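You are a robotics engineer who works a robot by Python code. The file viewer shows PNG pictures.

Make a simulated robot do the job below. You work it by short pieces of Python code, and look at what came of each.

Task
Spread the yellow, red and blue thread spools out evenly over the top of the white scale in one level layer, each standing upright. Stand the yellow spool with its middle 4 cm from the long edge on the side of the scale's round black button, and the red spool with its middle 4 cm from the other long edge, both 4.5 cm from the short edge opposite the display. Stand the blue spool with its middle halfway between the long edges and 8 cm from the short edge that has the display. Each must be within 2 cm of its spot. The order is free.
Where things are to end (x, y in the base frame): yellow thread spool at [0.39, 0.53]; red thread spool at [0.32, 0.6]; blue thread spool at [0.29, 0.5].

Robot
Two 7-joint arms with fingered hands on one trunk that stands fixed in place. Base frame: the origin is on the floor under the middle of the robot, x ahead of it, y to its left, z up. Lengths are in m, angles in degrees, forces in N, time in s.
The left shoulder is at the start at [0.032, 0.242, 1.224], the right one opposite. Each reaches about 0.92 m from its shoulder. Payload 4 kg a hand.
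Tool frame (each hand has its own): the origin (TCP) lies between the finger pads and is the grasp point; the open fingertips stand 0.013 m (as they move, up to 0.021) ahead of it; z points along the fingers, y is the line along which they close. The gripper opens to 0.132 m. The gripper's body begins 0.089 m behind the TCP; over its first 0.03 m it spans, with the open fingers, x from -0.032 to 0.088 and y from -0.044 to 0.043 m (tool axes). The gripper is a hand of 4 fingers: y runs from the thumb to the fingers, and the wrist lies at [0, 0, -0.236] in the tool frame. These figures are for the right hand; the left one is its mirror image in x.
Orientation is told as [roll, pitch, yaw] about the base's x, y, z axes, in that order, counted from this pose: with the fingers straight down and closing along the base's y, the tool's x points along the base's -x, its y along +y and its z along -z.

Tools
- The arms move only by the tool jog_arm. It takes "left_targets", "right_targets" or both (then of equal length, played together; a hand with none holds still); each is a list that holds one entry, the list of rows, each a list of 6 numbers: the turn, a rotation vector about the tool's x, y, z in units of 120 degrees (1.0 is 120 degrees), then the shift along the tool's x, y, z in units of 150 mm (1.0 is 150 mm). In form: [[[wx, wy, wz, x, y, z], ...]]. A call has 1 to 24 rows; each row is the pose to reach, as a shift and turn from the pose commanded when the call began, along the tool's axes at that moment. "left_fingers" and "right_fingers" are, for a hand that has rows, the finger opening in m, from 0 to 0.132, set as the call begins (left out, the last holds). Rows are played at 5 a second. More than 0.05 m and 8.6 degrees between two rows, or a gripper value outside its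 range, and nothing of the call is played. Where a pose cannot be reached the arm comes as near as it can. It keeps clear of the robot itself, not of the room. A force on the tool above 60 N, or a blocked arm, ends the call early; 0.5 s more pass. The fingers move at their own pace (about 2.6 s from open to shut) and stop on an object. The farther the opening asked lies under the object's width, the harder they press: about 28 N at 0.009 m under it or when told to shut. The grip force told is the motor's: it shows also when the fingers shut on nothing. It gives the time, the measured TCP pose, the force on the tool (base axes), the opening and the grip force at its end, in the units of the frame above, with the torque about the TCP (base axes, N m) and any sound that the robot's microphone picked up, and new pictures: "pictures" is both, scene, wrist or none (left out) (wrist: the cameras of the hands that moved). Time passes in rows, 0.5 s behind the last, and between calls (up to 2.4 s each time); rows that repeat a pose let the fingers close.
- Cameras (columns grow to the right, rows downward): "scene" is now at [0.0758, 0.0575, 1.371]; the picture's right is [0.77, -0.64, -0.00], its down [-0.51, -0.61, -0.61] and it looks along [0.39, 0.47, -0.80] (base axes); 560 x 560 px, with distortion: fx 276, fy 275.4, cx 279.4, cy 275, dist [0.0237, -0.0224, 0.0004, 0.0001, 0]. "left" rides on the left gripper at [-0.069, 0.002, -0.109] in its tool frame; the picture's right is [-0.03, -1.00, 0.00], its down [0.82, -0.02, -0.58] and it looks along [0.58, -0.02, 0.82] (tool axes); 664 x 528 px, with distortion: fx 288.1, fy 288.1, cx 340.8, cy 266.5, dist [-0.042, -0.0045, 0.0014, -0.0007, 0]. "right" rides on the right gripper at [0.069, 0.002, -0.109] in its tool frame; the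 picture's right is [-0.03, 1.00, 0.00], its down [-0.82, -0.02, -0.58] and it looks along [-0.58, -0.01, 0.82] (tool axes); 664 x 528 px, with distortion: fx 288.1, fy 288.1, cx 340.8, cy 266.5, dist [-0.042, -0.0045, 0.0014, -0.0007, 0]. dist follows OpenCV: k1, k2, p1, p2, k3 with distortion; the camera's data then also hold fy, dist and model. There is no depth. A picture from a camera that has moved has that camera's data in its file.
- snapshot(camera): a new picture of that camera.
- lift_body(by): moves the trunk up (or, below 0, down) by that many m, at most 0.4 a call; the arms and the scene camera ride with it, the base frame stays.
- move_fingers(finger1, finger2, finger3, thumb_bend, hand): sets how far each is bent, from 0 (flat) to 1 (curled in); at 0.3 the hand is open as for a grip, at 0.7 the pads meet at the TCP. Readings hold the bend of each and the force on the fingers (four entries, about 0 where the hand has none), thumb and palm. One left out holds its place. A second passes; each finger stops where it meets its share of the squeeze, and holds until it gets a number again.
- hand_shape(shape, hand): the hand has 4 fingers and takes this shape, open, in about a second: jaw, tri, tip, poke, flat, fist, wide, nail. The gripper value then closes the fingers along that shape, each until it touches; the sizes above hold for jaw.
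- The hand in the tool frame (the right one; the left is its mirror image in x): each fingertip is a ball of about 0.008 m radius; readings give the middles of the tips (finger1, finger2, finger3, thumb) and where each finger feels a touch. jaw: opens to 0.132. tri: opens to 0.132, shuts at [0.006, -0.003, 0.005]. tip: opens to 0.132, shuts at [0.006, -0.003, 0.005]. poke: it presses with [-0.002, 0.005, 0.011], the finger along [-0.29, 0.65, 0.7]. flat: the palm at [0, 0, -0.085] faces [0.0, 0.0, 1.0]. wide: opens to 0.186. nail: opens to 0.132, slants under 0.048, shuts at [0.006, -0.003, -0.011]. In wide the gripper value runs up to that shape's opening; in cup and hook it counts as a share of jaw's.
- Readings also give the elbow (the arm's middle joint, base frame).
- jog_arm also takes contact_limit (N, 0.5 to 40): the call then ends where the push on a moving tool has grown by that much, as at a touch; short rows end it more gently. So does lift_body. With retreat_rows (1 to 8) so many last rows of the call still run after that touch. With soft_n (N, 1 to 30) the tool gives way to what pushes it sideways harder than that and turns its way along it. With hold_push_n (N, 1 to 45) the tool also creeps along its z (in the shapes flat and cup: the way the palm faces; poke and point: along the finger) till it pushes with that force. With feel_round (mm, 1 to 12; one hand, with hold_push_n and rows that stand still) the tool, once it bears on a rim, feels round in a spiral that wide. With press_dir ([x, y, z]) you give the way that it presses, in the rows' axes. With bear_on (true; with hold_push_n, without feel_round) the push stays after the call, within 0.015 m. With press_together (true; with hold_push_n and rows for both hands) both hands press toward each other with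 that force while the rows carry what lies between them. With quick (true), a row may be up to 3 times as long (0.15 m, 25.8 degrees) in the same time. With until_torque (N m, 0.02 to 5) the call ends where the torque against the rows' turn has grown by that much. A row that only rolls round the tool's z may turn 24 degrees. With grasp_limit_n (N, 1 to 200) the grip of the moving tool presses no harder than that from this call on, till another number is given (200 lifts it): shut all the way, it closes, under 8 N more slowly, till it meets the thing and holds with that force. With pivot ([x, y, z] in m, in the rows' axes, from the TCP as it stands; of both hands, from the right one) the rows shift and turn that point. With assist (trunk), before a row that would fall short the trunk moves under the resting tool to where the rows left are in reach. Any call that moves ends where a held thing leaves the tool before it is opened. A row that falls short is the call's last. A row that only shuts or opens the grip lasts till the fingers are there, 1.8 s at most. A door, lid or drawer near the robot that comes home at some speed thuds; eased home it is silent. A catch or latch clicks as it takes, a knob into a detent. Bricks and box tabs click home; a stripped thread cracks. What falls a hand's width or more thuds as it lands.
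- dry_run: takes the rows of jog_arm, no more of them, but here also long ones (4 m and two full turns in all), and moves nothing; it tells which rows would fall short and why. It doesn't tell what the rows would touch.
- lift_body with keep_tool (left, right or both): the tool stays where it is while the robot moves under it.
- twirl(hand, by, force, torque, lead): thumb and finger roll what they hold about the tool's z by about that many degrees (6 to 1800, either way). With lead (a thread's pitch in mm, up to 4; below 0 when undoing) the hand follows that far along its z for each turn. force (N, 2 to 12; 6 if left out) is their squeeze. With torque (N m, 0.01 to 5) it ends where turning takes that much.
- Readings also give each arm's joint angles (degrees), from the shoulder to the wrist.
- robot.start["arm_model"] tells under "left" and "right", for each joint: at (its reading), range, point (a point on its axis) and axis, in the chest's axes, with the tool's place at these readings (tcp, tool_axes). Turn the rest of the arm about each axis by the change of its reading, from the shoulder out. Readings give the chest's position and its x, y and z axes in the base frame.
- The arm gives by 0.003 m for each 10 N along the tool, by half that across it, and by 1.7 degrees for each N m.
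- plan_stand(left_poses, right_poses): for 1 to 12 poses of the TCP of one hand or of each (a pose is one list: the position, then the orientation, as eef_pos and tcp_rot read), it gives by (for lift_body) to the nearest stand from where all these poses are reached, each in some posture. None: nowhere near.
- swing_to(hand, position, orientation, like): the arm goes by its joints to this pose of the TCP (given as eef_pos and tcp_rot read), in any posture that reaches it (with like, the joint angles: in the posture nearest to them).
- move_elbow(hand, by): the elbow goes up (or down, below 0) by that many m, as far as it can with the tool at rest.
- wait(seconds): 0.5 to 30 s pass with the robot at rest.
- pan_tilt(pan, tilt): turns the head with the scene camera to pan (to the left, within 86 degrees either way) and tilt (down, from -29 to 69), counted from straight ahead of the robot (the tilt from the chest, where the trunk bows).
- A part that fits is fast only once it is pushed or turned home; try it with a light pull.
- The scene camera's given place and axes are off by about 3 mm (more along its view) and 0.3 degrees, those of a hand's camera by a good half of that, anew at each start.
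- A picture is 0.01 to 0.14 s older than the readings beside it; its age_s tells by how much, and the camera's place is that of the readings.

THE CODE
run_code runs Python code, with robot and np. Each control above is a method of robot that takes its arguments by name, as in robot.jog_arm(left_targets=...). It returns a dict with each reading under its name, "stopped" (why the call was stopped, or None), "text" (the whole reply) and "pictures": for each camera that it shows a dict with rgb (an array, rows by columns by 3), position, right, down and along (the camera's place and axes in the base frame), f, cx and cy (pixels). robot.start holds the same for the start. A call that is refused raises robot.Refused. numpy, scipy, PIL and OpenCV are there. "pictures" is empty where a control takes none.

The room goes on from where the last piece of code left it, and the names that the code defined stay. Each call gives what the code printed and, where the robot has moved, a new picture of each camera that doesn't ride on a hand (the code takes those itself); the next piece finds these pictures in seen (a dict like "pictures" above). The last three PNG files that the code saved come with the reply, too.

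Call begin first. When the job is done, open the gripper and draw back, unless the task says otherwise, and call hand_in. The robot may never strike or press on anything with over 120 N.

Request:
begin()

```text
The code runs in /workdir/runs/start0.
t: 0.0
left_eef_pos: [0.3866, 0.4297, 1.1752]
left_tcp_rot: [0.1, 0.0, 0.0]
left_force: [-0.3, -0.3, -0.1]
left_moment: [0.0, 0.0, -0.01]
left_opening: 0.132
left_grasp_force: 0.0
left_shape: jaw
left_bend: [0.3, 0.3, 0.3, 0.3]
left_finger forces: [0.0, 0.0, 0.0, 0.1, 0.0, 0.0]
left_fingertips: [[-0.0171, 0.0739, 0.0052], [0.0178, 0.0732, 0.0051], [0.0175, -0.0747, 0.0048], [-0.0179, -0.0733, 0.0048]]
left_joint angles: [-4.3, 117.9, 19.8, 109.4, -60.1, 91.0, -63.7]
left_elbow: [0.0823, 0.5489, 1.3942]
right_eef_pos: [0.396, 0.0563, 1.1329]
right_tcp_rot: [0.0, 0.1, 0.1]
right_force: [-0.4, 0.2, -0.5]
right_moment: [0.0, 0.01, 0.01]
right_opening: 0.1318
right_grasp_force: 0.0
right_shape: jaw
right_bend: [0.3, 0.3, 0.3, 0.3]
right_finger forces: [0.0, 0.1, 0.0, 0.1, 0.1, 0.1]
right_fingertips: [[0.0175, 0.074, 0.0056], [-0.0185, 0.0735, 0.0049], [-0.0176, -0.0746, 0.0048], [0.0181, -0.0743, 0.0045]]
right_joint angles: [96.3, 6.1, -69.6, 98.4, 96.9, -109.9, 4.1]
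right_elbow: [0.3862, -0.2518, 1.2576]
trunk travel left (down, up): [-0.45, 0.305]
chest position: [0.0128, -0.0002, 1.2226]
chest axes: [[0.9988, 0.0004, -0.0482], [-0.0004, 1.0, -0.0001], [0.0482, 0.0001, 0.9988]]
head pan, tilt: [50.3, 52.6]
at 0 s; pictures: scene
```

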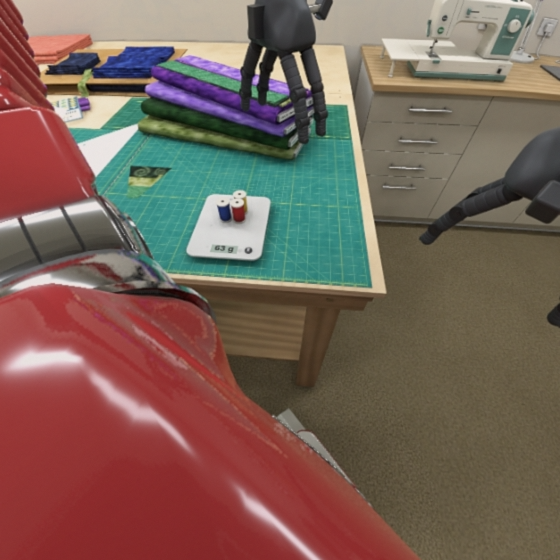

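```python
from PIL import Image
import cv2
print(robot.start.keys())
s=robot.snapshot(camera='scene'); print(s.keys())
p=s['pictures']['scene']; print({k:v for k,v in p.items() if k!='rgb'})
Image.fromarray(p['rgb']).crop((170,160,300,290)).resize((910,910),Image.LANCZOS).save('sc.png')
l=robot.snapshot(camera='left')['pictures']['left']; print({k:v for k,v in l.items() if k!='rgb'})
Image.fromarray(l['rgb']).resize((1328,1056),Image.LANCZOS).save('l.png')
print(robot.start['arm_model'])
```

```text
dict_keys(['stopped', 'text', 't', 'left_eef_pos', 'left_tcp_rot', 'left_force', 'left_moment', 'left_opening', 'left_grasp_force', 'left_shape', 'left_bend', 'left_finger forces', 'left_fingertips', 'left_joint angles', 'left_elbow', 'right_eef_pos', 'right_tcp_rot', 'right_force', 'right_moment', 'right_opening', 'right_grasp_force', 'right_shape', 'right_bend', 'right_finger forces', 'right_fingertips', 'right_joint angles', 'right_elbow', 'trunk travel left (down, up)', 'chest position', 'chest axes', 'head pan, tilt', 'pictures', 'arm_model'])
dict_keys(['stopped', 'text', 'taken', 'pictures'])
{'position': array([0.0758, 0.0575, 1.371 ]), 'right': array([ 7.699e-01, -6.382e-01, -5.000e-04]), 'down': array([-0.5076, -0.6119, -0.6065]), 'along': array([ 0.3867,  0.4672, -0.7951]), 'f': 276.0, 'cx': 279.4, 'cy': 275.0, 'fy': 275.4, 'dist': array([ 0.0237, -0.0224,  0.0004,  0.0001,  0.    ]), 'model': 'radial', 'age_s': 0.07}
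{'position': array([0.457 , 0.4305, 1.2874]), 'right': array([ 2.630e-02, -9.997e-01,  3.000e-04]), 'down': array([-0.8154, -0.0213,  0.5785]), 'along': array([-0.5783, -0.0154, -0.8157]), 'f': 288.1, 'cx': 340.8, 'cy': 266.5, 'fy': 288.1, 'dist': array([-0.042 , -0.0045,  0.0014, -0.0007,  0.    ]), 'model': 'radial', 'age_s': 0.082}
{'left': {'at': [-4.3, 117.85, 19.77, 109.41, -60.14, 90.99, -63.69], 'range': [[-66.0, 170.0], [-23.0, 147.0], [-147.0, 147.0], [2.0, 144.0], [-164.0, 164.0], [-115.0, 115.0], [-172.0, 172.0]], 'point': [[0.019, 0.1703, 0.0015], [0.019, 0.2423, 0.0015], [0.0227, 0.3361, 0.0509], [0.0609, 0.5501, 0.1733], [0.1652, 0.5279, 0.1955], [0.3638, 0.4296, 0.2089], [0.3664, 0.4296, 0.154]], 'axis': [[0.0, -1.0, -0.0001], [0.9972, 0.0, -0.0743], [-0.0347, -0.8841, -0.466], [0.2754, 0.4397, -0.8549], [-0.8946, 0.4429, -0.0604], [0.4424, 0.8966, 0.0214], [-0.0481, 0.0, 0.9988]], 'slides': [False, False, False, False, False, False, False], 'tcp': [0.3751, 0.4296, -0.0272], 'tool_axes': [[-0.9988, -0.0003, -0.0481], [-0.0003, 1.0, 0.0], [0.0481, 0.0, -0.9988]]}, 'right': {'at': [96.26, 6.12, -69.63, 98.44, 96.9, -109.93, 4.1], 'range': [[-66.0, 170.0], [-23.0, 147.0], [-147.0, 147.0], [2.0, 144.0], [-164.0, 164.0], [-115.0, 115.0], [-172.0, 172.0]], 'point': [[0.019, -0.1705, 0.0015], [0.019, -0.2425, 0.0015], [0.1239, -0.2538, 0.013], [0.3704, -0.2514, 0.051], [0.392, -0.1525, 0.0912], [0.3732, 0.0556, 0.166], [0.3759, 0.0556, 0.1111]], 'axis': [[0.0, -1.0, -0.0001], [0.1097, 0.0001, -0.994], [0.9883, -0.1067, 0.1091], [-0.1398, -0.3461, 0.9277], [-0.0844, 0.9377, 0.3371], [0.9962, 0.0725, 0.0477], [0.0478, -0.0001, -0.9989]], 'slides': [False, False, False, False, False, False, False], 'tcp': [0.3845, 0.0556, -0.0701], 'tool_axes': [[-0.9989, -0.0011,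 -0.0478], [-0.0011, 1.0, -0.0002], [0.0478, -0.0001, -0.9989]]}}
at 0 s; pictures: sc.png, l.png
```

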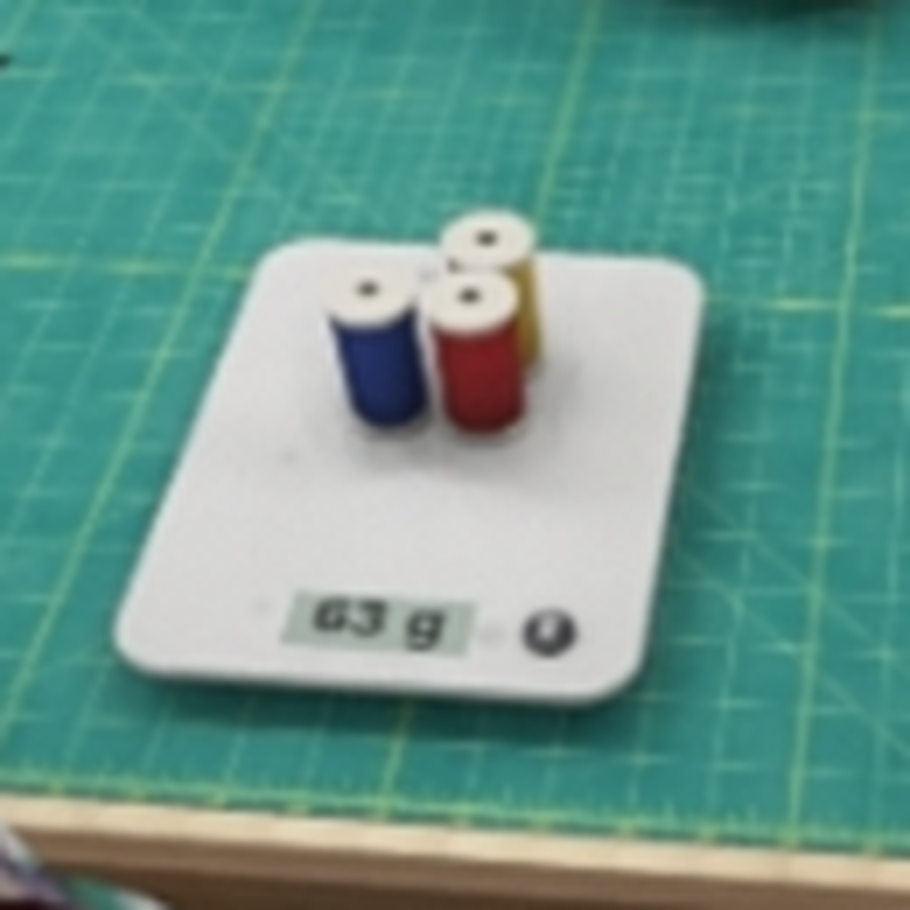

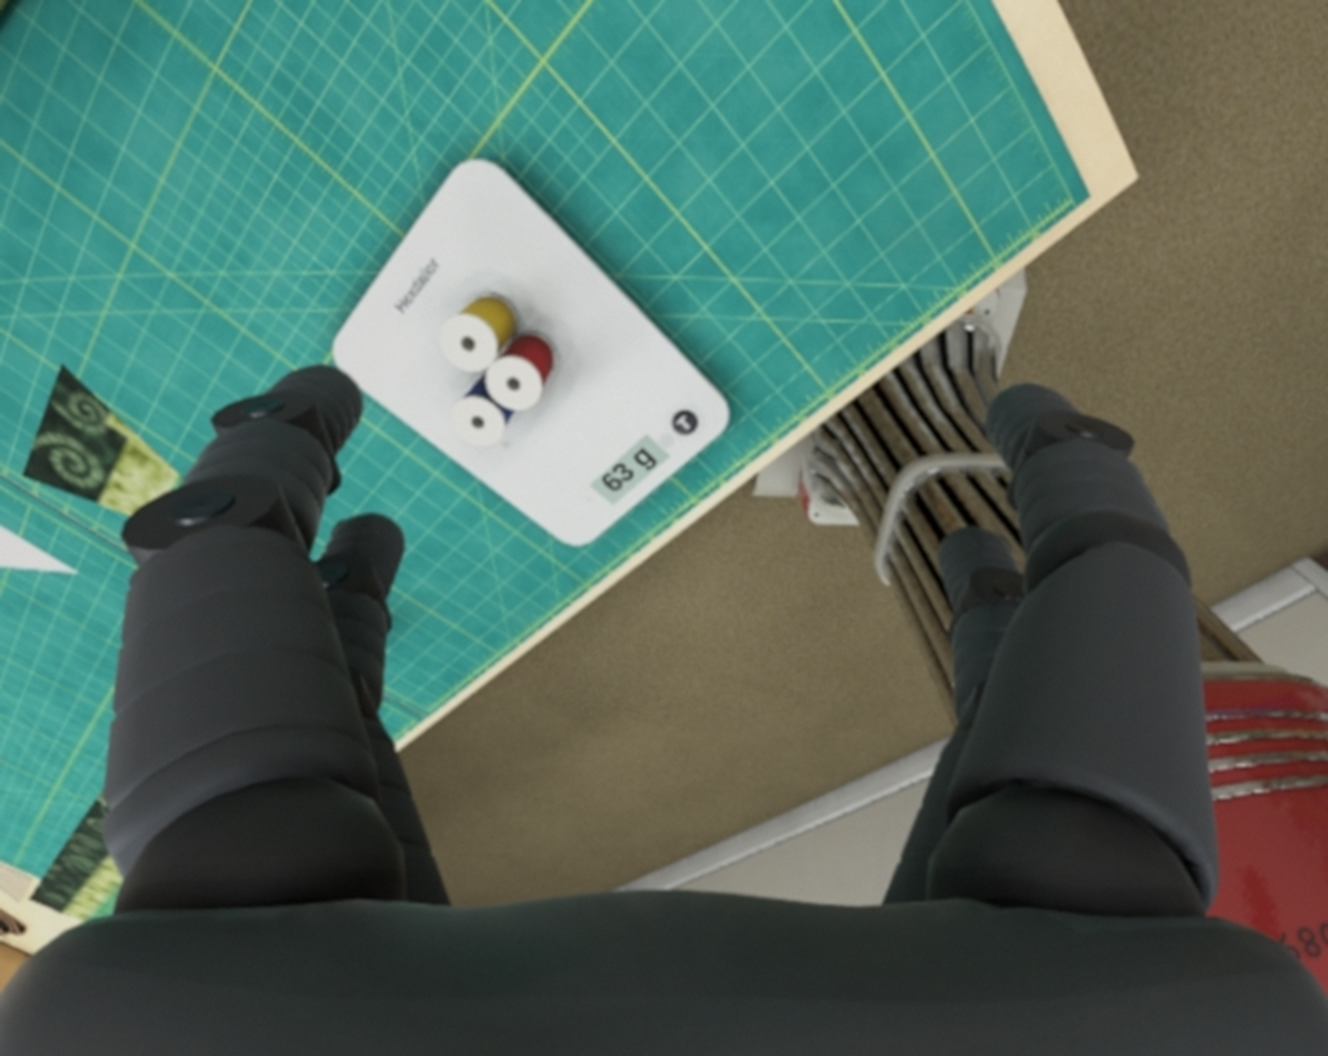

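```python
from scipy.spatial.transform import Rotation as Rot
def K(c): return np.array([[c['f'],0,c['cx']],[0,c.get('fy',c['f']),c['cy']],[0,0,1.]])
def ray(c,uv):
    n=cv2.undistortPoints(np.array([[uv]],float),K(c),np.array(c['dist']))[0,0]
    d=n[0]*np.array(c['right'])+n[1]*np.array(c['down'])+np.array(c['along'])
    return np.array(c['position']),d/np.linalg.norm(d)
def tri(obs):
    A=np.zeros((3,3));b=np.zeros(3);rs=[ray(c,uv) for c,uv in obs]
    for o,d in rs:
        M=np.eye(3)-np.outer(d,d);A+=M;b+=M@o
    x=np.linalg.solve(A,b)
    return x,[np.linalg.norm(np.cross(x-o,d)) for o,d in rs]
def onz(c,uv,z):
    o,d=ray(c,uv);return o+d*(z-o[2])/d[2]
def proj(c,P):
    P=np.atleast_2d(P)-c['position'];R=np.array([c['right'],c['down'],c['along']])
    return cv2.projectPoints((P@R.T).astype(float),np.zeros(3),np.zeros(3),K(c),np.array(c['dist']))[0][:,0]
np.set_printoptions(precision=4,suppress=True)
sc=lambda u,v:(170+(u+.5)/7-.5,160+(v+.5)/7-.5)
lf=lambda u,v:((u+.5)/2-.5,(v+.5)/2-.5)
for n,a,b in [('y',(486,238),(468,343)),('r',(469,296),(513,383)),('b',(367,289),(478,422)),('btn',(549,632),(685,422)),('dispTL',(298,588),(591,484)),('dispBR',(468,658),(668,455))]:
    print(n,*tri([(p,sc(*a)),(l,lf(*b))]))
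```

```text
y [0.3561 0.548  0.9636] [np.float64(0.00035604605979313507), np.float64(0.00035604605979327694)]
r [0.3335 0.5253 0.9642] [np.float64(0.0006016867264478553), np.float64(0.0006016867264479015)]
b [0.3089 0.5496 0.965 ] [np.float64(0.0009563961569817874), np.float64(0.0009563961569817307)]
btn [0.2886 0.4241 0.9156] [np.float64(0.00016042282874220002), np.float64(0.00016042282874217118)]
dispTL [0.2371 0.4924 0.9154] [np.float64(0.00035159432568710255), np.float64(0.0003515943256871785)]
dispBR [0.2626 0.4345 0.9135] [np.float64(0.0013572052514953302), np.float64(0.0013572052514953287)]
at 0 s; pictures: none, as the robot has not moved
```

```python
def ortho(c,z,cen=(0.32,0.53),half=0.16,res=0.0004,marks=()):
    n=int(2*half/res)
    # up = +x, left = +y
    r,cc=np.mgrid[0:n,0:n]
    P=np.stack([cen[0]+half-r*res,cen[1]+half-cc*res,np.full(r.shape,z)],-1).reshape(-1,3)
    uv=proj(c,P).reshape(n,n,2).astype(np.float32)
    im=cv2.remap(c['rgb'],uv[...,0],uv[...,1],cv2.INTER_CUBIC)
    for m in marks:
        cv2.drawMarker(im,(int((cen[1]+half-m[1])/res),int((cen[0]+half-m[0])/res)),(255,0,255),cv2.MARKER_CROSS,14,1)
    return im
def o2w(u,v,cen=(0.32,0.53),half=0.16,res=0.0004): return np.array([cen[0]+half-v*res,cen[1]+half-u*res])
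T0=[(0.39,0.53),(0.32,0.6),(0.29,0.5)]
Image.fromarray(ortho(l,0.914,marks=T0)).save('o1.png')
Image.fromarray(ortho(l,0.964)).save('o2.png')
Image.fromarray(ortho(p,0.914,marks=T0)).save('o3.png')
```

```text
at 0 s; pictures: o1.png, o2.png, o3.png
```

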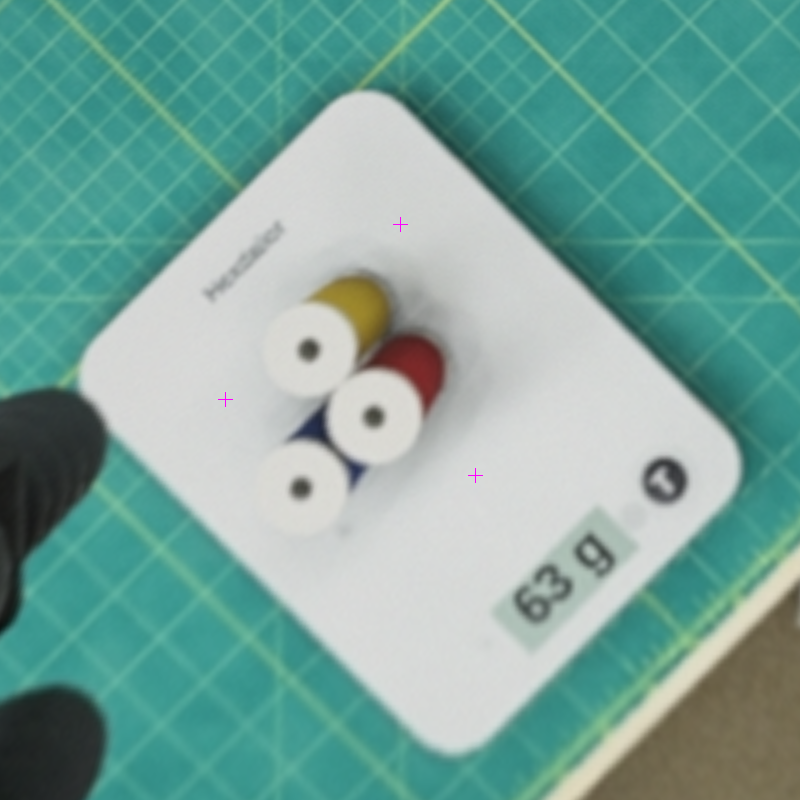

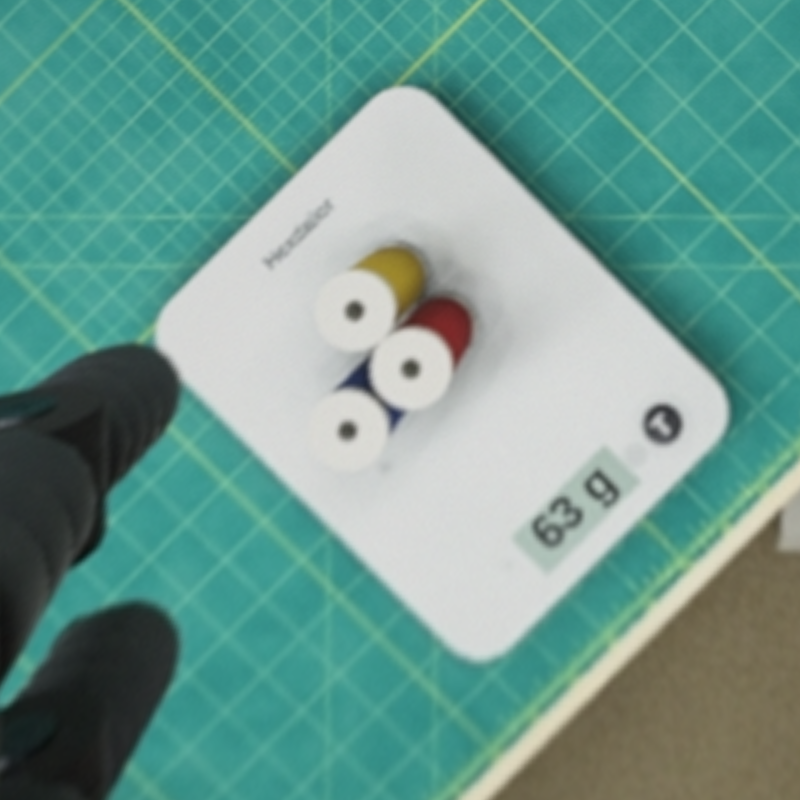

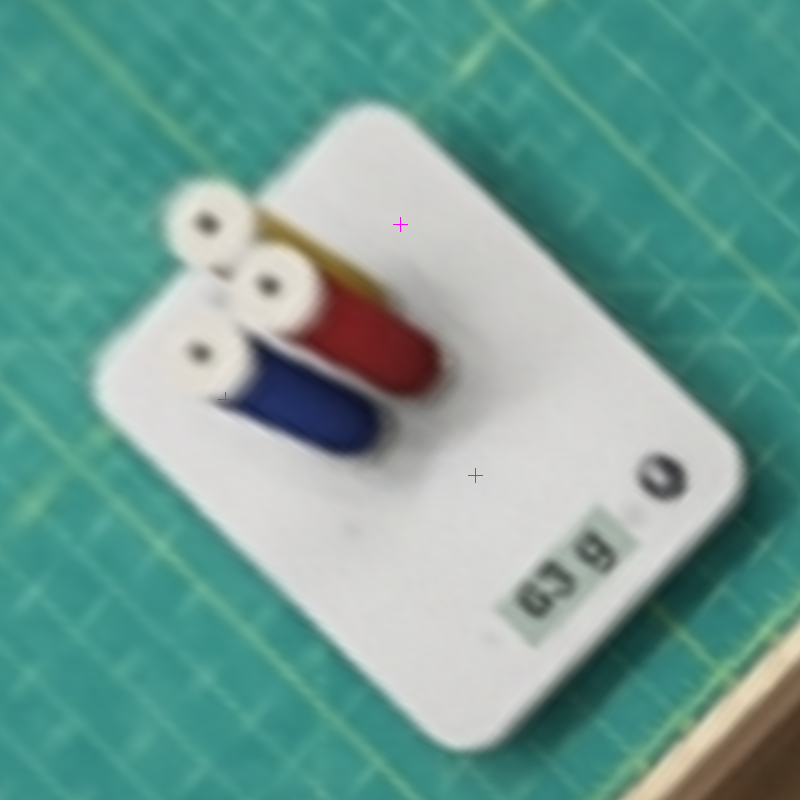

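```python
R0=np.diag([-1.,1,-1])
def Rof(rpy): return Rot.from_euler('xyz',rpy,degrees=True).as_matrix()@R0
st=dict(robot.start)
def show(r,keys=('left_eef_pos','left_tcp_rot','left_force','left_opening','left_grasp_force','left_finger forces','left_fingertips','left_joint angles')):
    print('t',r.get('t'),'stopped',r['stopped'])
    for k in keys: print('  ',k,r.get(k))
r=robot.hand_shape(shape='tip',hand='left'); print(r['text'])
ims=[]
for op in (0.06,0.032):
    r=robot.jog_arm(left_targets=[[[0]*6]*8],left_fingers=op,pictures='both'); show(r)
    ims.append(r['pictures'])
Image.fromarray(np.hstack([i['left']['rgb'] for i in ims])).save('l.png')
Image.fromarray(np.hstack([i['scene']['rgb'][0:200,200:380] for i in ims])).resize((1440,800),Image.LANCZOS).save('sc.png')
```

```text
t: 0.9
left_eef_pos: [0.3875, 0.4284, 1.1747]
left_tcp_rot: [0.1, 0.1, 0.0]
left_force: [0.4, -0.4, 0.6]
left_moment: [0.03, 0.0, -0.01]
left_opening: 0.132
left_grasp_force: 0.2
left_shape: tip
left_bend: [0.3, 0.3, 0.3, 0.3]
left_finger forces: [0.0, 0.0, 0.1, 0.0, 0.0, 0.0]
left_fingertips: [[-0.0171, 0.0739, 0.0052], [0.0178, 0.0732, 0.0051], [0.0175, -0.0747, 0.0048], [-0.0179, -0.0733, 0.0048]]
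left_joint angles: [-4.4, 117.9, 19.8, 109.4, -60.2, 90.9, -63.7]
left_elbow: [0.0812, 0.5506, 1.3941]
right_eef_pos: [0.3958, 0.0567, 1.1326]
right_tcp_rot: [0.0, 0.1, 0.1]
right_force: [-0.2, -1.0, 0.1]
right_moment: [-0.02, 0.0, 0.0]
right_opening: 0.1318
right_grasp_force: 0.1
right_shape: jaw
right_bend: [0.3, 0.3, 0.3, 0.3]
right_finger forces: [0.0, 0.1, 0.1, 0.1, 0.0, 0.0]
right_fingertips: [[0.0175, 0.074, 0.0056], [-0.0185, 0.0735, 0.0049], [-0.0176, -0.0746, 0.0048], [0.0181, -0.0743, 0.0045]]
right_joint angles: [96.2, 6.1, -69.7, 98.4, 96.8, -109.9, 4.0]
right_elbow: [0.3862, -0.2518, 1.2576]
trunk travel left (down, up): [-0.45, 0.305]
chest position: [0.0128, -0.0002, 1.2226]
chest axes: [[0.9988, 0.0004, -0.0481], [-0.0004, 1.0, -0.0001], [0.0481, 0.0001, 0.9988]]
head pan, tilt: [50.3, 52.6]
t 4.8 stopped None
   left_eef_pos [0.3863, 0.4299, 1.1772]
   left_tcp_rot [0.1, 0.1, 0.0]
   left_force [0.5, 0.5, 0.8]
   left_opening 0.0593
   left_grasp_force 0.0
   left_finger forces [0.0, 0.1, 0.0, 0.1, 0.0, 0.0]
   left_fingertips [[-0.0177, 0.0383, 0.0055], [0.0185, 0.0379, 0.005], [0.0181, -0.0379, 0.0051], [-0.0173, -0.0377, 0.0047]]
   left_joint angles [-4.2, 117.9, 19.8, 109.4, -60.0, 91.1, -63.7]
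t 7.2 stopped None
   left_eef_pos [0.386, 0.4299, 1.1768]
   left_tcp_rot [0.1, 0.1, 0.0]
   left_force [0.3, 0.4, -0.2]
   left_opening 0.0315
   left_grasp_force 0.1
   left_finger forces [0.1, 0.1, 0.0, 0.0, 0.1, 0.0]
   left_fingertips [[-0.0179, 0.0245, 0.0051], [0.0181, 0.0232, 0.0049], [0.0187, -0.0232, 0.0052], [-0.0183, -0.0238, 0.0042]]
   left_joint angles [-4.1, 117.9, 19.8, 109.4, -60.0, 91.2, -63.7]
at 7 s; pictures: scene, l.png, sc.png
```

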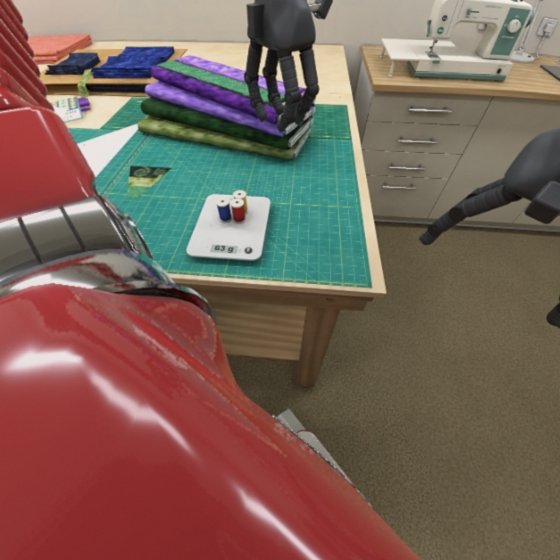

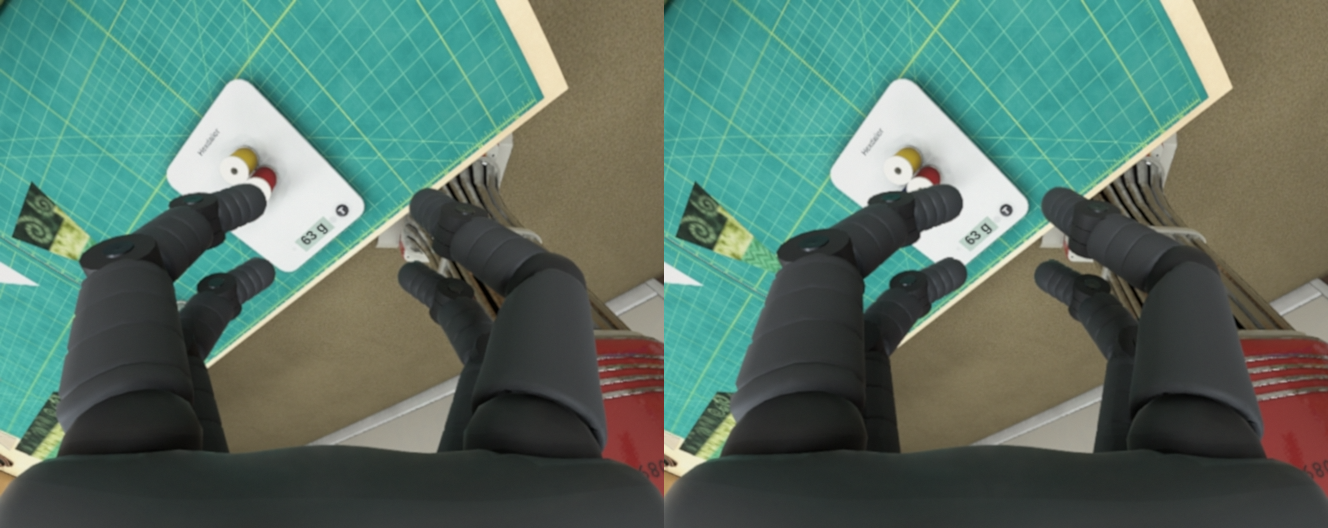

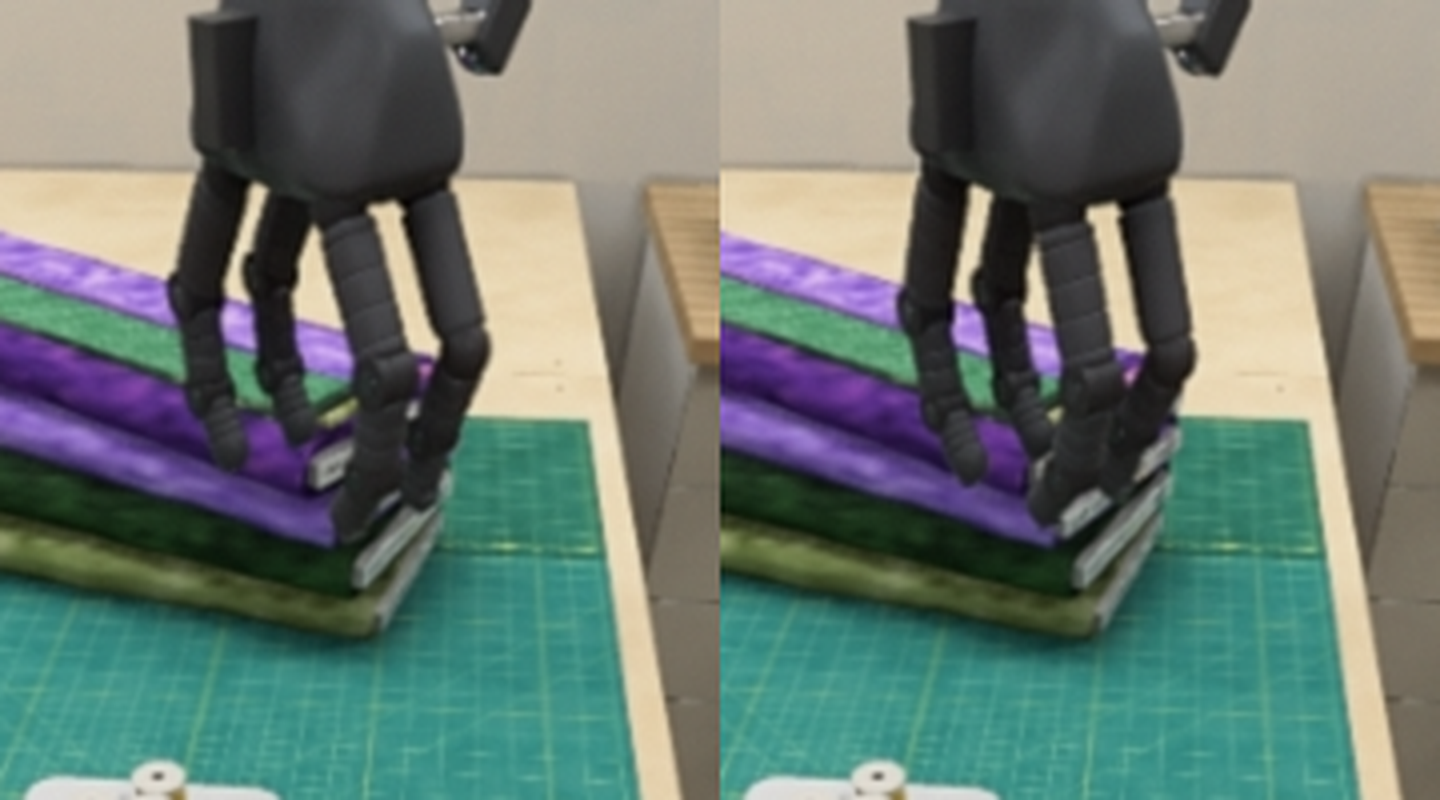

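```python
r=robot.hand_shape(shape='jaw',hand='left')
cmdP=np.array([0.3866,0.4297,1.1757]); cmdR=Rof([0.1,0.05,0])
last=r
def rows_to(P,R,step=0.02,astep=6,hold=2):
    d=cmdR.T@(np.array(P)-cmdP); w=Rot.from_matrix(cmdR.T@R).as_rotvec(degrees=True)
    n=max(1,int(np.ceil(max(np.linalg.norm(d)/step,np.linalg.norm(w)/astep))))
    rows=[list(np.r_[w*(i/n)/120,d*(i/n)/0.15]) for i in range(1,n+1)]
    rows+= [rows[-1]]*min(hold,24-n)
    assert len(rows)<=24,len(rows)
    return [[[float(x) for x in q] for q in rows]]
def go(P,yaw=None,step=0.02,astep=6,hold=2,R=None,quiet=False,**kw):
    global cmdP,cmdR,last
    if R is None: R=cmdR if yaw is None else Rof([0,0,yaw])
    r=robot.jog_arm(left_targets=rows_to(P,R,step,astep,hold),**kw)
    if r['stopped'] is None: cmdP=np.array(P,float);cmdR=R
    else:
        cmdP=np.array(r['left_eef_pos']);cmdR=Rof(r['left_tcp_rot']);print(r['text'])
    last=r
    if not quiet: show(r)
    return r
print(robot.dry_run(left_targets=rows_to((0.37,0.56,0.945),Rof([0,0,45]),hold=0))['text'])
r=go((0.36,0.555,1.06),45,left_fingers=0.11,pictures='wrist')
c1=r['pictures']['left']
Image.fromarray(c1['rgb']).resize((1328,1056),Image.LANCZOS).save('l.png')
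Image.fromarray(ortho(c1,0.964)).save('o2.png')
```

```text
every row is in reach
left fingertips at the last pose, as now bent (base frame): [[0.331, 0.625, 0.94], [0.305, 0.599, 0.94], [0.41, 0.495, 0.941], [0.435, 0.52, 0.941]]
t 10.6 stopped None
   left_eef_pos [0.3599, 0.5543, 1.0616]
   left_tcp_rot [-0.3, 0.0, 45.1]
   left_force [-0.2, -0.1, -0.9]
   left_opening 0.1064
   left_grasp_force 0.0
   left_finger forces [0.0, 0.1, 0.1, 0.1, 0.1, 0.0]
   left_fingertips [[-0.0181, 0.0624, 0.0041], [0.0178, 0.0623, 0.0043], [0.018, -0.062, 0.0047], [-0.0179, -0.0627, 0.0055]]
   left_joint angles [21.9, 105.4, -19.3, 106.1, -75.8, 86.3, -34.3]
at 11 s; pictures: scene, l.png, o2.png
```

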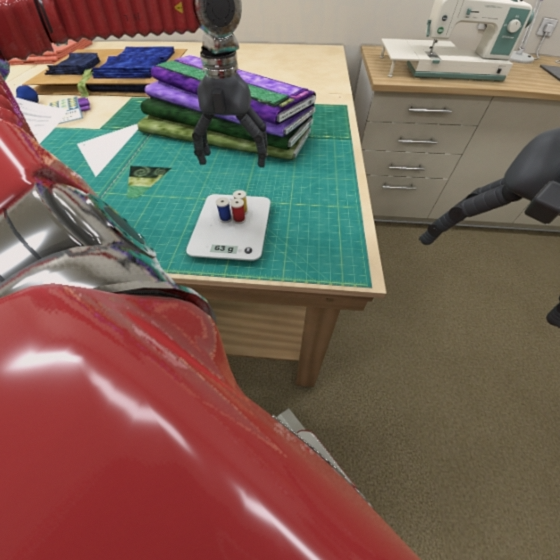

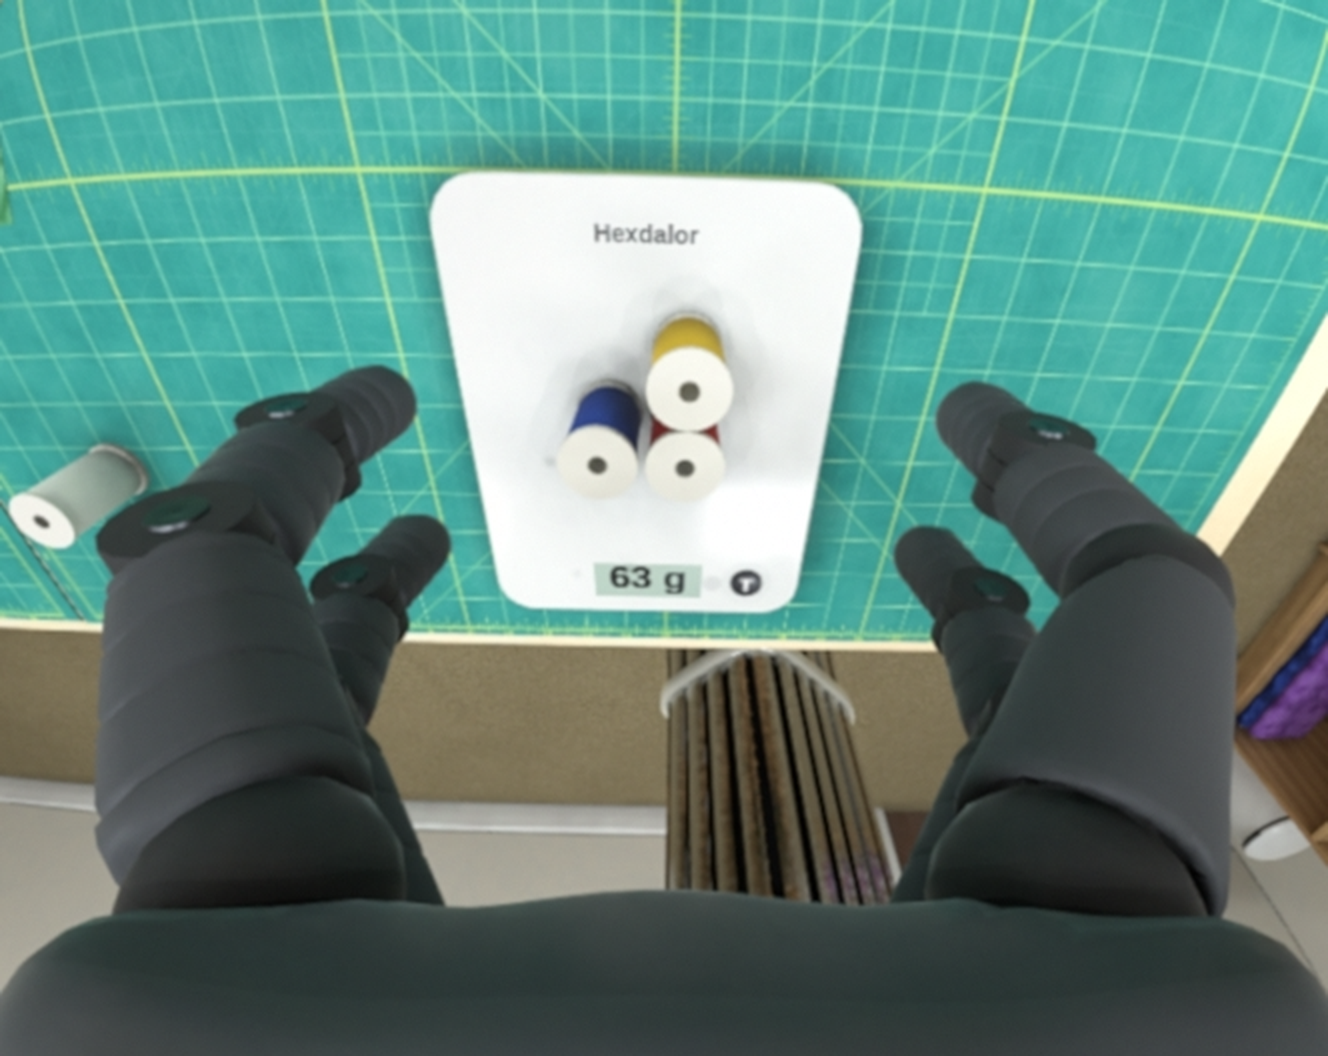

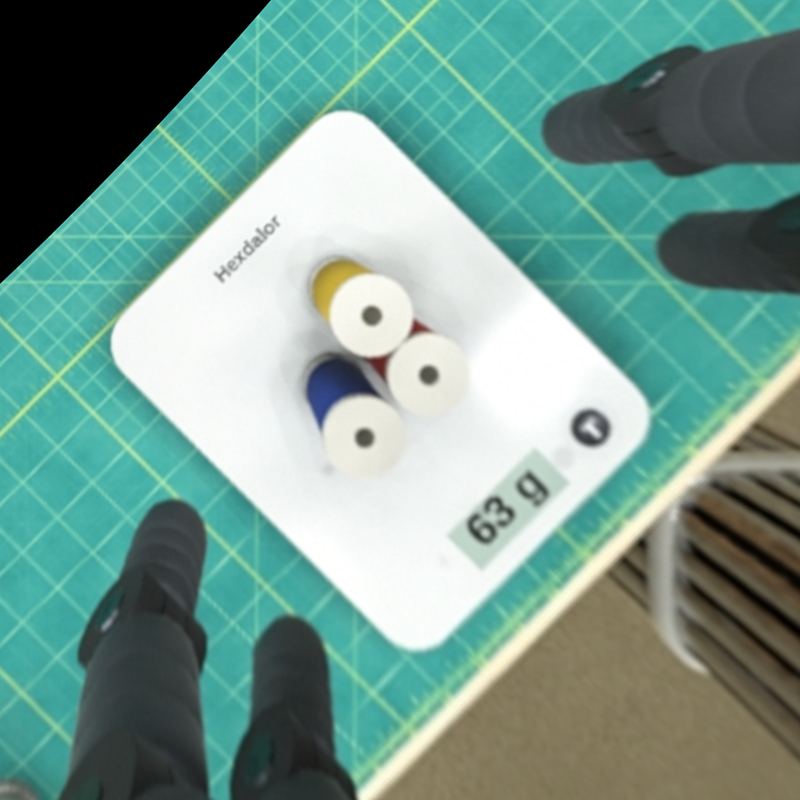

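```python
def hole(c,uv,win=7):
    g=cv2.cvtColor(c['rgb'],cv2.COLOR_RGB2GRAY).astype(float)
    u,v=uv
    for _ in range(3):
        u0,v0=int(round(u)),int(round(v));w=g[v0-win:v0+win+1,u0-win:u0+win+1]
        yy,xx=np.mgrid[-win:win+1,-win:win+1];m=(xx**2+yy**2<=win**2)
        t=np.clip((np.percentile(w[m],85)+w[m].min())/2-w,0,None)*m
        u,v=u0+(t*xx).sum()/t.sum(),v0+(t*yy).sum()/t.sum()
    return (u,v)
r=robot.wait(seconds=0.5);show(r)
c1b=robot.snapshot(camera='left')['pictures']['left']
print(c1['position'],c1b['position'],c1['along'],c1b['along'])
px0={'y':(468,343),'r':(513,383),'b':(478,422),'btn':(685,422)}
px1={'y':(689,391),'r':(685,468),'b':(597,465),'btn':(746,582)}
pxs={'y':(486,238),'r':(469,296),'b':(367,289),'btn':(549,632)}
for n in px0:
    a=hole(l,lf(*px0[n]));b=hole(c1,lf(*px1[n]),9);b2=hole(c1b,lf(*px1[n]),9)
    print(n,np.array(b),np.array(b2),*tri([(l,a),(c1b,b2)]),*tri([(p,sc(*pxs[n])),(c1b,b2)]))
```

```text
t 11.1 stopped None
   left_eef_pos [0.3597, 0.5545, 1.0616]
   left_tcp_rot [-0.2, -0.1, 45.1]
   left_force [-0.6, -0.1, 0.2]
   left_opening 0.1064
   left_grasp_force 0.1
   left_finger forces [0.0, 0.1, 0.0, 0.0, 0.0, 0.0]
   left_fingertips [[-0.0181, 0.0624, 0.0041], [0.0178, 0.0623, 0.0043], [0.018, -0.062, 0.0047], [-0.0179, -0.0627, 0.0055]]
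   left_joint angles [21.9, 105.4, -19.3, 106.1, -75.8, 86.3, -34.3]
[0.4076 0.6034 1.1726] [0.4075 0.6034 1.1726] [-0.3945 -0.4227 -0.8159] [-0.3954 -0.4215 -0.8161]
y [344.1837 195.4688] [344.6111 195.1676] [0.3577 0.5448 0.9736] [np.float64(0.001183005297203684), np.float64(0.0011830052972036805)] [0.3543 0.543  0.9671] [np.float64(0.0006066157751322097), np.float64(0.0006066157751320972)]
r [342.0095 233.6912] [342.4623 233.538 ] [0.3352 0.523  0.9739] [np.float64(0.001243365786429799), np.float64(0.001243365786429781)] [0.3315 0.5204 0.9678] [np.float64(0.00014732895281759802), np.float64(0.0001473289528175523)]
b [298.1747 232.2037] [298.621  231.9608] [0.3114 0.5475 0.9741] [np.float64(0.0010854108172816874), np.float64(0.0010854108172817301)] [0.3074 0.5454 0.9676] [np.float64(0.0004063739668841781), np.float64(0.0004063739668842837)]
btn [371.8286 290.9939] [372.4331 290.8452] [0.2896 0.4232 0.9194] [np.float64(0.0018284291272533143), np.float64(0.0018284291272531907)] [0.2872 0.422  0.9184] [np.float64(5.0200352309905046e-05), np.float64(5.0200352309958646e-05)]
at 11 s; pictures: scene
```

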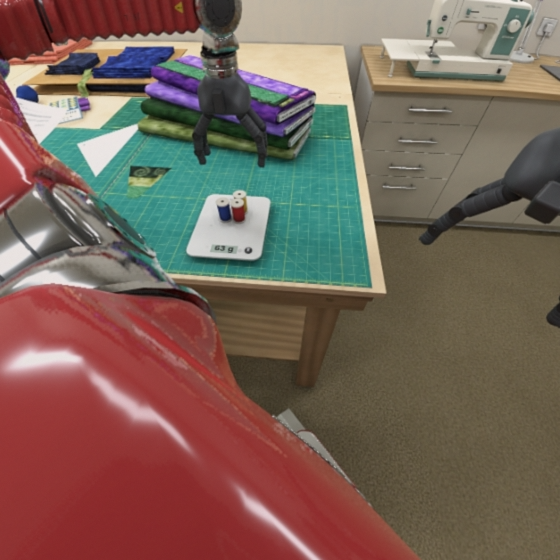

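```python
views=[(l,robot.start),(c1b,r)]
def look():
    r=robot.wait(seconds=0.5); c=robot.snapshot(camera='left')['pictures']['left']; return c,r
for P,yw in [((0.33,0.55,1.03),90),((0.35,0.54,1.02),45),((0.34,0.53,1.04),0),((0.32,0.53,1.03),-45)]:
    go(P,yw,quiet=True); c,r=look(); views.append((c,r)); print(r['left_eef_pos'],r['left_tcp_rot'],r['left_joint angles'])
X0={'y':[0.355,0.544,0.969],'r':[0.3325,0.5215,0.969],'b':[0.3085,0.5465,0.969],'btn':[0.288,0.4225,0.918]}
ims=[];obs=[]
for i,(c,r) in enumerate(views):
    im=c['rgb'].copy()
    for n in 'yrb':
        uv=proj(c,X0[n])[0]; d=np.linalg.norm(np.array(X0[n])-c['position'])
        h=hole(c,uv,int(round(288*0.009/d))+1); obs.append((i,n,h))
        cv2.drawMarker(im,(int(round(h[0])),int(round(h[1]))),(255,0,0),cv2.MARKER_CROSS,8,1)
    ims.append(im)
Image.fromarray(np.vstack([np.hstack(ims[:3]),np.hstack(ims[3:])])).save('v.png')
```

```text
[0.3283, 0.5493, 1.0296] [0.0, -0.1, 90.0] [24.1, 113.3, -31.9, 112.8, -72.9, 74.1, 9.8]
[0.3497, 0.5391, 1.0223] [0.0, 0.1, 44.9] [23.1, 105.7, -26.4, 111.1, -77.9, 80.0, -31.2]
[0.3391, 0.5295, 1.0422] [-0.2, -0.1, -0.1] [28.5, 107.4, -28.8, 113.8, -76.3, 81.9, -75.3]
[0.3198, 0.5299, 1.0304] [-0.2, 0.1, -44.7] [33.8, 109.7, -36.6, 116.9, -76.4, 79.1, -120.3]
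at 22 s; pictures: scene, v.png
```

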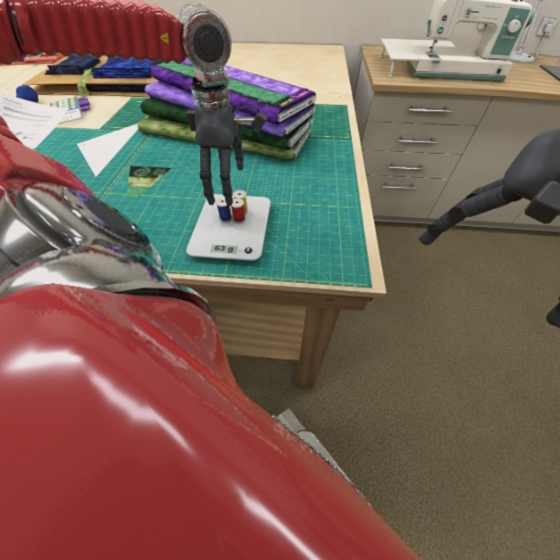

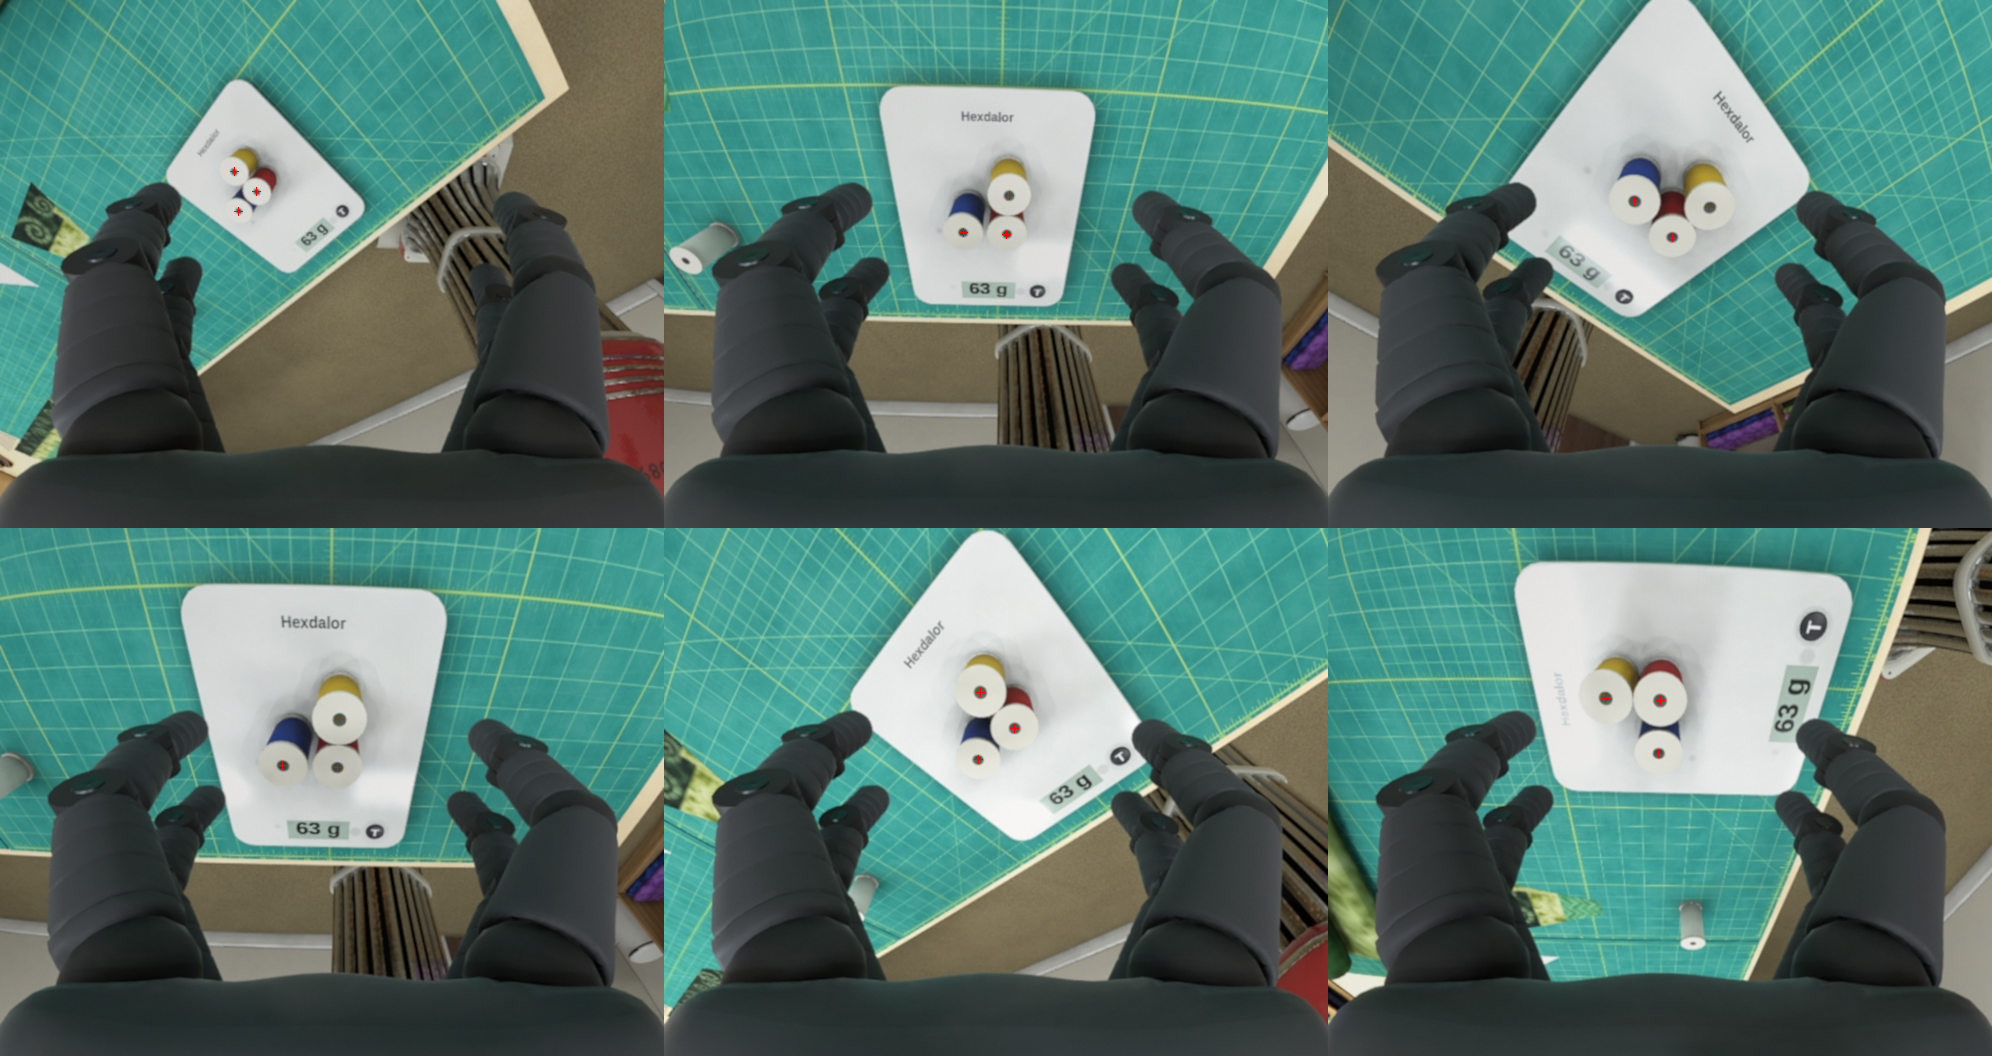

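```python
from scipy.optimize import least_squares
seed=[{'y':(234,171),'r':(256,191),'b':(239,211),'btn':(342,211)},
{'y':(1009-664,195),'r':(1006-664,234),'b':(963-664,232),'btn':(1037-664,291)},
{'y':(1709-1328,207),'r':(1672-1328,237),'b':(1634-1328,201),'btn':(1624-1328,296)},
{'y':(339,719-528),'r':(337,767-528),'b':(283,765-528),'btn':(375,831-528)},
{'y':(980-664,692-528),'r':(1014-664,728-528),'b':(978-664,759-528),'btn':(1120-664,755-528)},
{'y':(1605-1328,698-528),'r':(1660-1328,700-528),'b':(1658-1328,753-528),'btn':(1813-1328,626-528)}]
obs=[]
for i,(c,r) in enumerate(views):
    for n in seed[i]:
        d=np.linalg.norm(np.array(X0[n])-c['position'])
        h=hole(c,seed[i][n],int(round(288*0.008/d))+1) if n!='btn' else seed[i][n]
        obs.append((i,n,np.array(h,float)))
        if np.linalg.norm(np.array(h)-seed[i][n])>1.5: print('moved',i,n,h)
names=['y','r','b','btn']
def corr(c,x):
    R=np.array([c['right'],c['down'],c['along']]).T
    R2=R@Rot.from_rotvec(x[:3]).as_matrix()
    d=dict(c);d['position']=c['position']+R@x[3:6];d['right'],d['down'],d['along']=R2.T;return d
def res(x,pr=1):
    out=[]
    for i,n,h in obs:
        k=names.index(n); out+=list((proj(corr(views[i][0],x[:6]),x[6+3*k:9+3*k])[0]-h)/(1.0 if n!='btn' else 1.3))
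    out+=list(pr*x[:3]/np.radians(0.25))+list(pr*x[3:6]/0.002)
    return np.array(out)
for pr in (100,0.3,1):
    f=least_squares(res,np.r_[np.zeros(6),np.concatenate([X0[n] for n in names])],args=(pr,),x_scale=0.001)
    print(pr,np.degrees(f.x[:3]),f.x[3:6],'rms',np.sqrt(np.mean(f.fun[:-6]**2)));print(f.x[6:].reshape(-1,3))
print(f.fun[:-6].reshape(6,-1).round(1))
HE=f.x[:6]; X={n:f.x[6+3*k:9+3*k] for k,n in enumerate(names)}
```

```text
100 [-0.0003  0.0011  0.0002] [0. 0. 0.] rms 1.6204758596853706
[[0.3572 0.5439 0.9721]
 [0.3343 0.5219 0.9721]
 [0.31   0.5468 0.9723]
 [0.2893 0.4215 0.9192]]
0.3 [-0.2338 -0.0486  0.0169] [0.0021 0.0012 0.0008] rms 0.21405630917820914
[[0.3568 0.5421 0.9759]
 [0.3343 0.5206 0.976 ]
 [0.3107 0.5449 0.9761]
 [0.2901 0.4228 0.9254]]
1 [-0.1522  0.0577 -0.0284] [0.0018 0.0011 0.0008] rms 0.22824317271354255
[[0.3569 0.5422 0.975 ]
 [0.3344 0.5205 0.9752]
 [0.3106 0.5449 0.9752]
 [0.2901 0.4221 0.924 ]]
[[-0.1  0.1 -0.   0.3 -0.1  0.1  0.  -0.2]
 [-0.   0.  -0.1  0.  -0.2  0.1  0.  -0. ]
 [-0.1  0.1 -0.   0.1  0.   0.  -0.3  0.2]
 [-0.  -0.4  0.  -0.4  0.1 -0.4 -0.4 -0.2]
 [ 0.5  0.1  0.6  0.1  0.4  0.2  0.4  0.3]
 [-0.2  0.2 -0.2  0.2 -0.1  0.1 -0.4 -0.2]]
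at 22 s; pictures: none, as the robot has not moved
```

```python
ZS=0.924;ZT=0.975
def scale_rect(c,z=ZS):
    im=ortho(corr(c,HE),z)
    hsv=cv2.cvtColor(im,cv2.COLOR_RGB2HSV)
    m=((hsv[...,1]<70)&(hsv[...,2]>140)).astype(np.uint8)
    m=cv2.morphologyEx(m,cv2.MORPH_OPEN,np.ones((9,9),np.uint8))
    cs,_=cv2.findContours(m,cv2.RETR_EXTERNAL,cv2.CHAIN_APPROX_NONE)
    cn=max(cs,key=cv2.contourArea); rc=cv2.minAreaRect(cn)
    B=np.array([o2w(*q) for q in cv2.boxPoints(rc)])
    cen=B.mean(0);e=[B[1]-B[0],B[2]-B[1]];e.sort(key=np.linalg.norm)
    u=e[1]/np.linalg.norm(e[1]);u*=np.sign(u[0]);v=np.array([u[1],-u[0]])
    cv2.polylines(im,[cv2.boxPoints(rc).astype(np.int32)],True,(255,0,0),1)
    return cen,u,v,np.linalg.norm(e[1]),np.linalg.norm(e[0]),im
for i in (1,3,5):
    cen,u,v,L,W,im=scale_rect(views[i][0]);print(cen,np.degrees(np.arctan2(u[1],u[0])),L,W)
cen,u,v,L,W,im=scale_rect(views[3][0])
TG={'y':cen+u*(L/2-.045)+v*(W/2-.04),'r':cen+u*(L/2-.045)-v*(W/2-.04),'b':cen+u*(-L/2+.08)}
print(TG)
Image.fromarray(im).save('o1.png')
Image.fromarray(ortho(corr(views[5][0],HE),ZT,cen=(0.335,0.535),half=0.06,res=0.00015)).save('o2.png')
```

```text
[0.3126 0.5226] 44.999992 0.22118302 0.1702713
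[0.312  0.5222] 44.999996 0.22090015 0.16998845
[0.3121 0.5219] 44.999996 0.22061731 0.16998845
{'y': array([0.3901, 0.5367], dtype=float32), 'r': array([0.3265, 0.6003], dtype=float32), 'b': array([0.2905, 0.5007], dtype=float32)}
at 22 s; pictures: o1.png, o2.png
```

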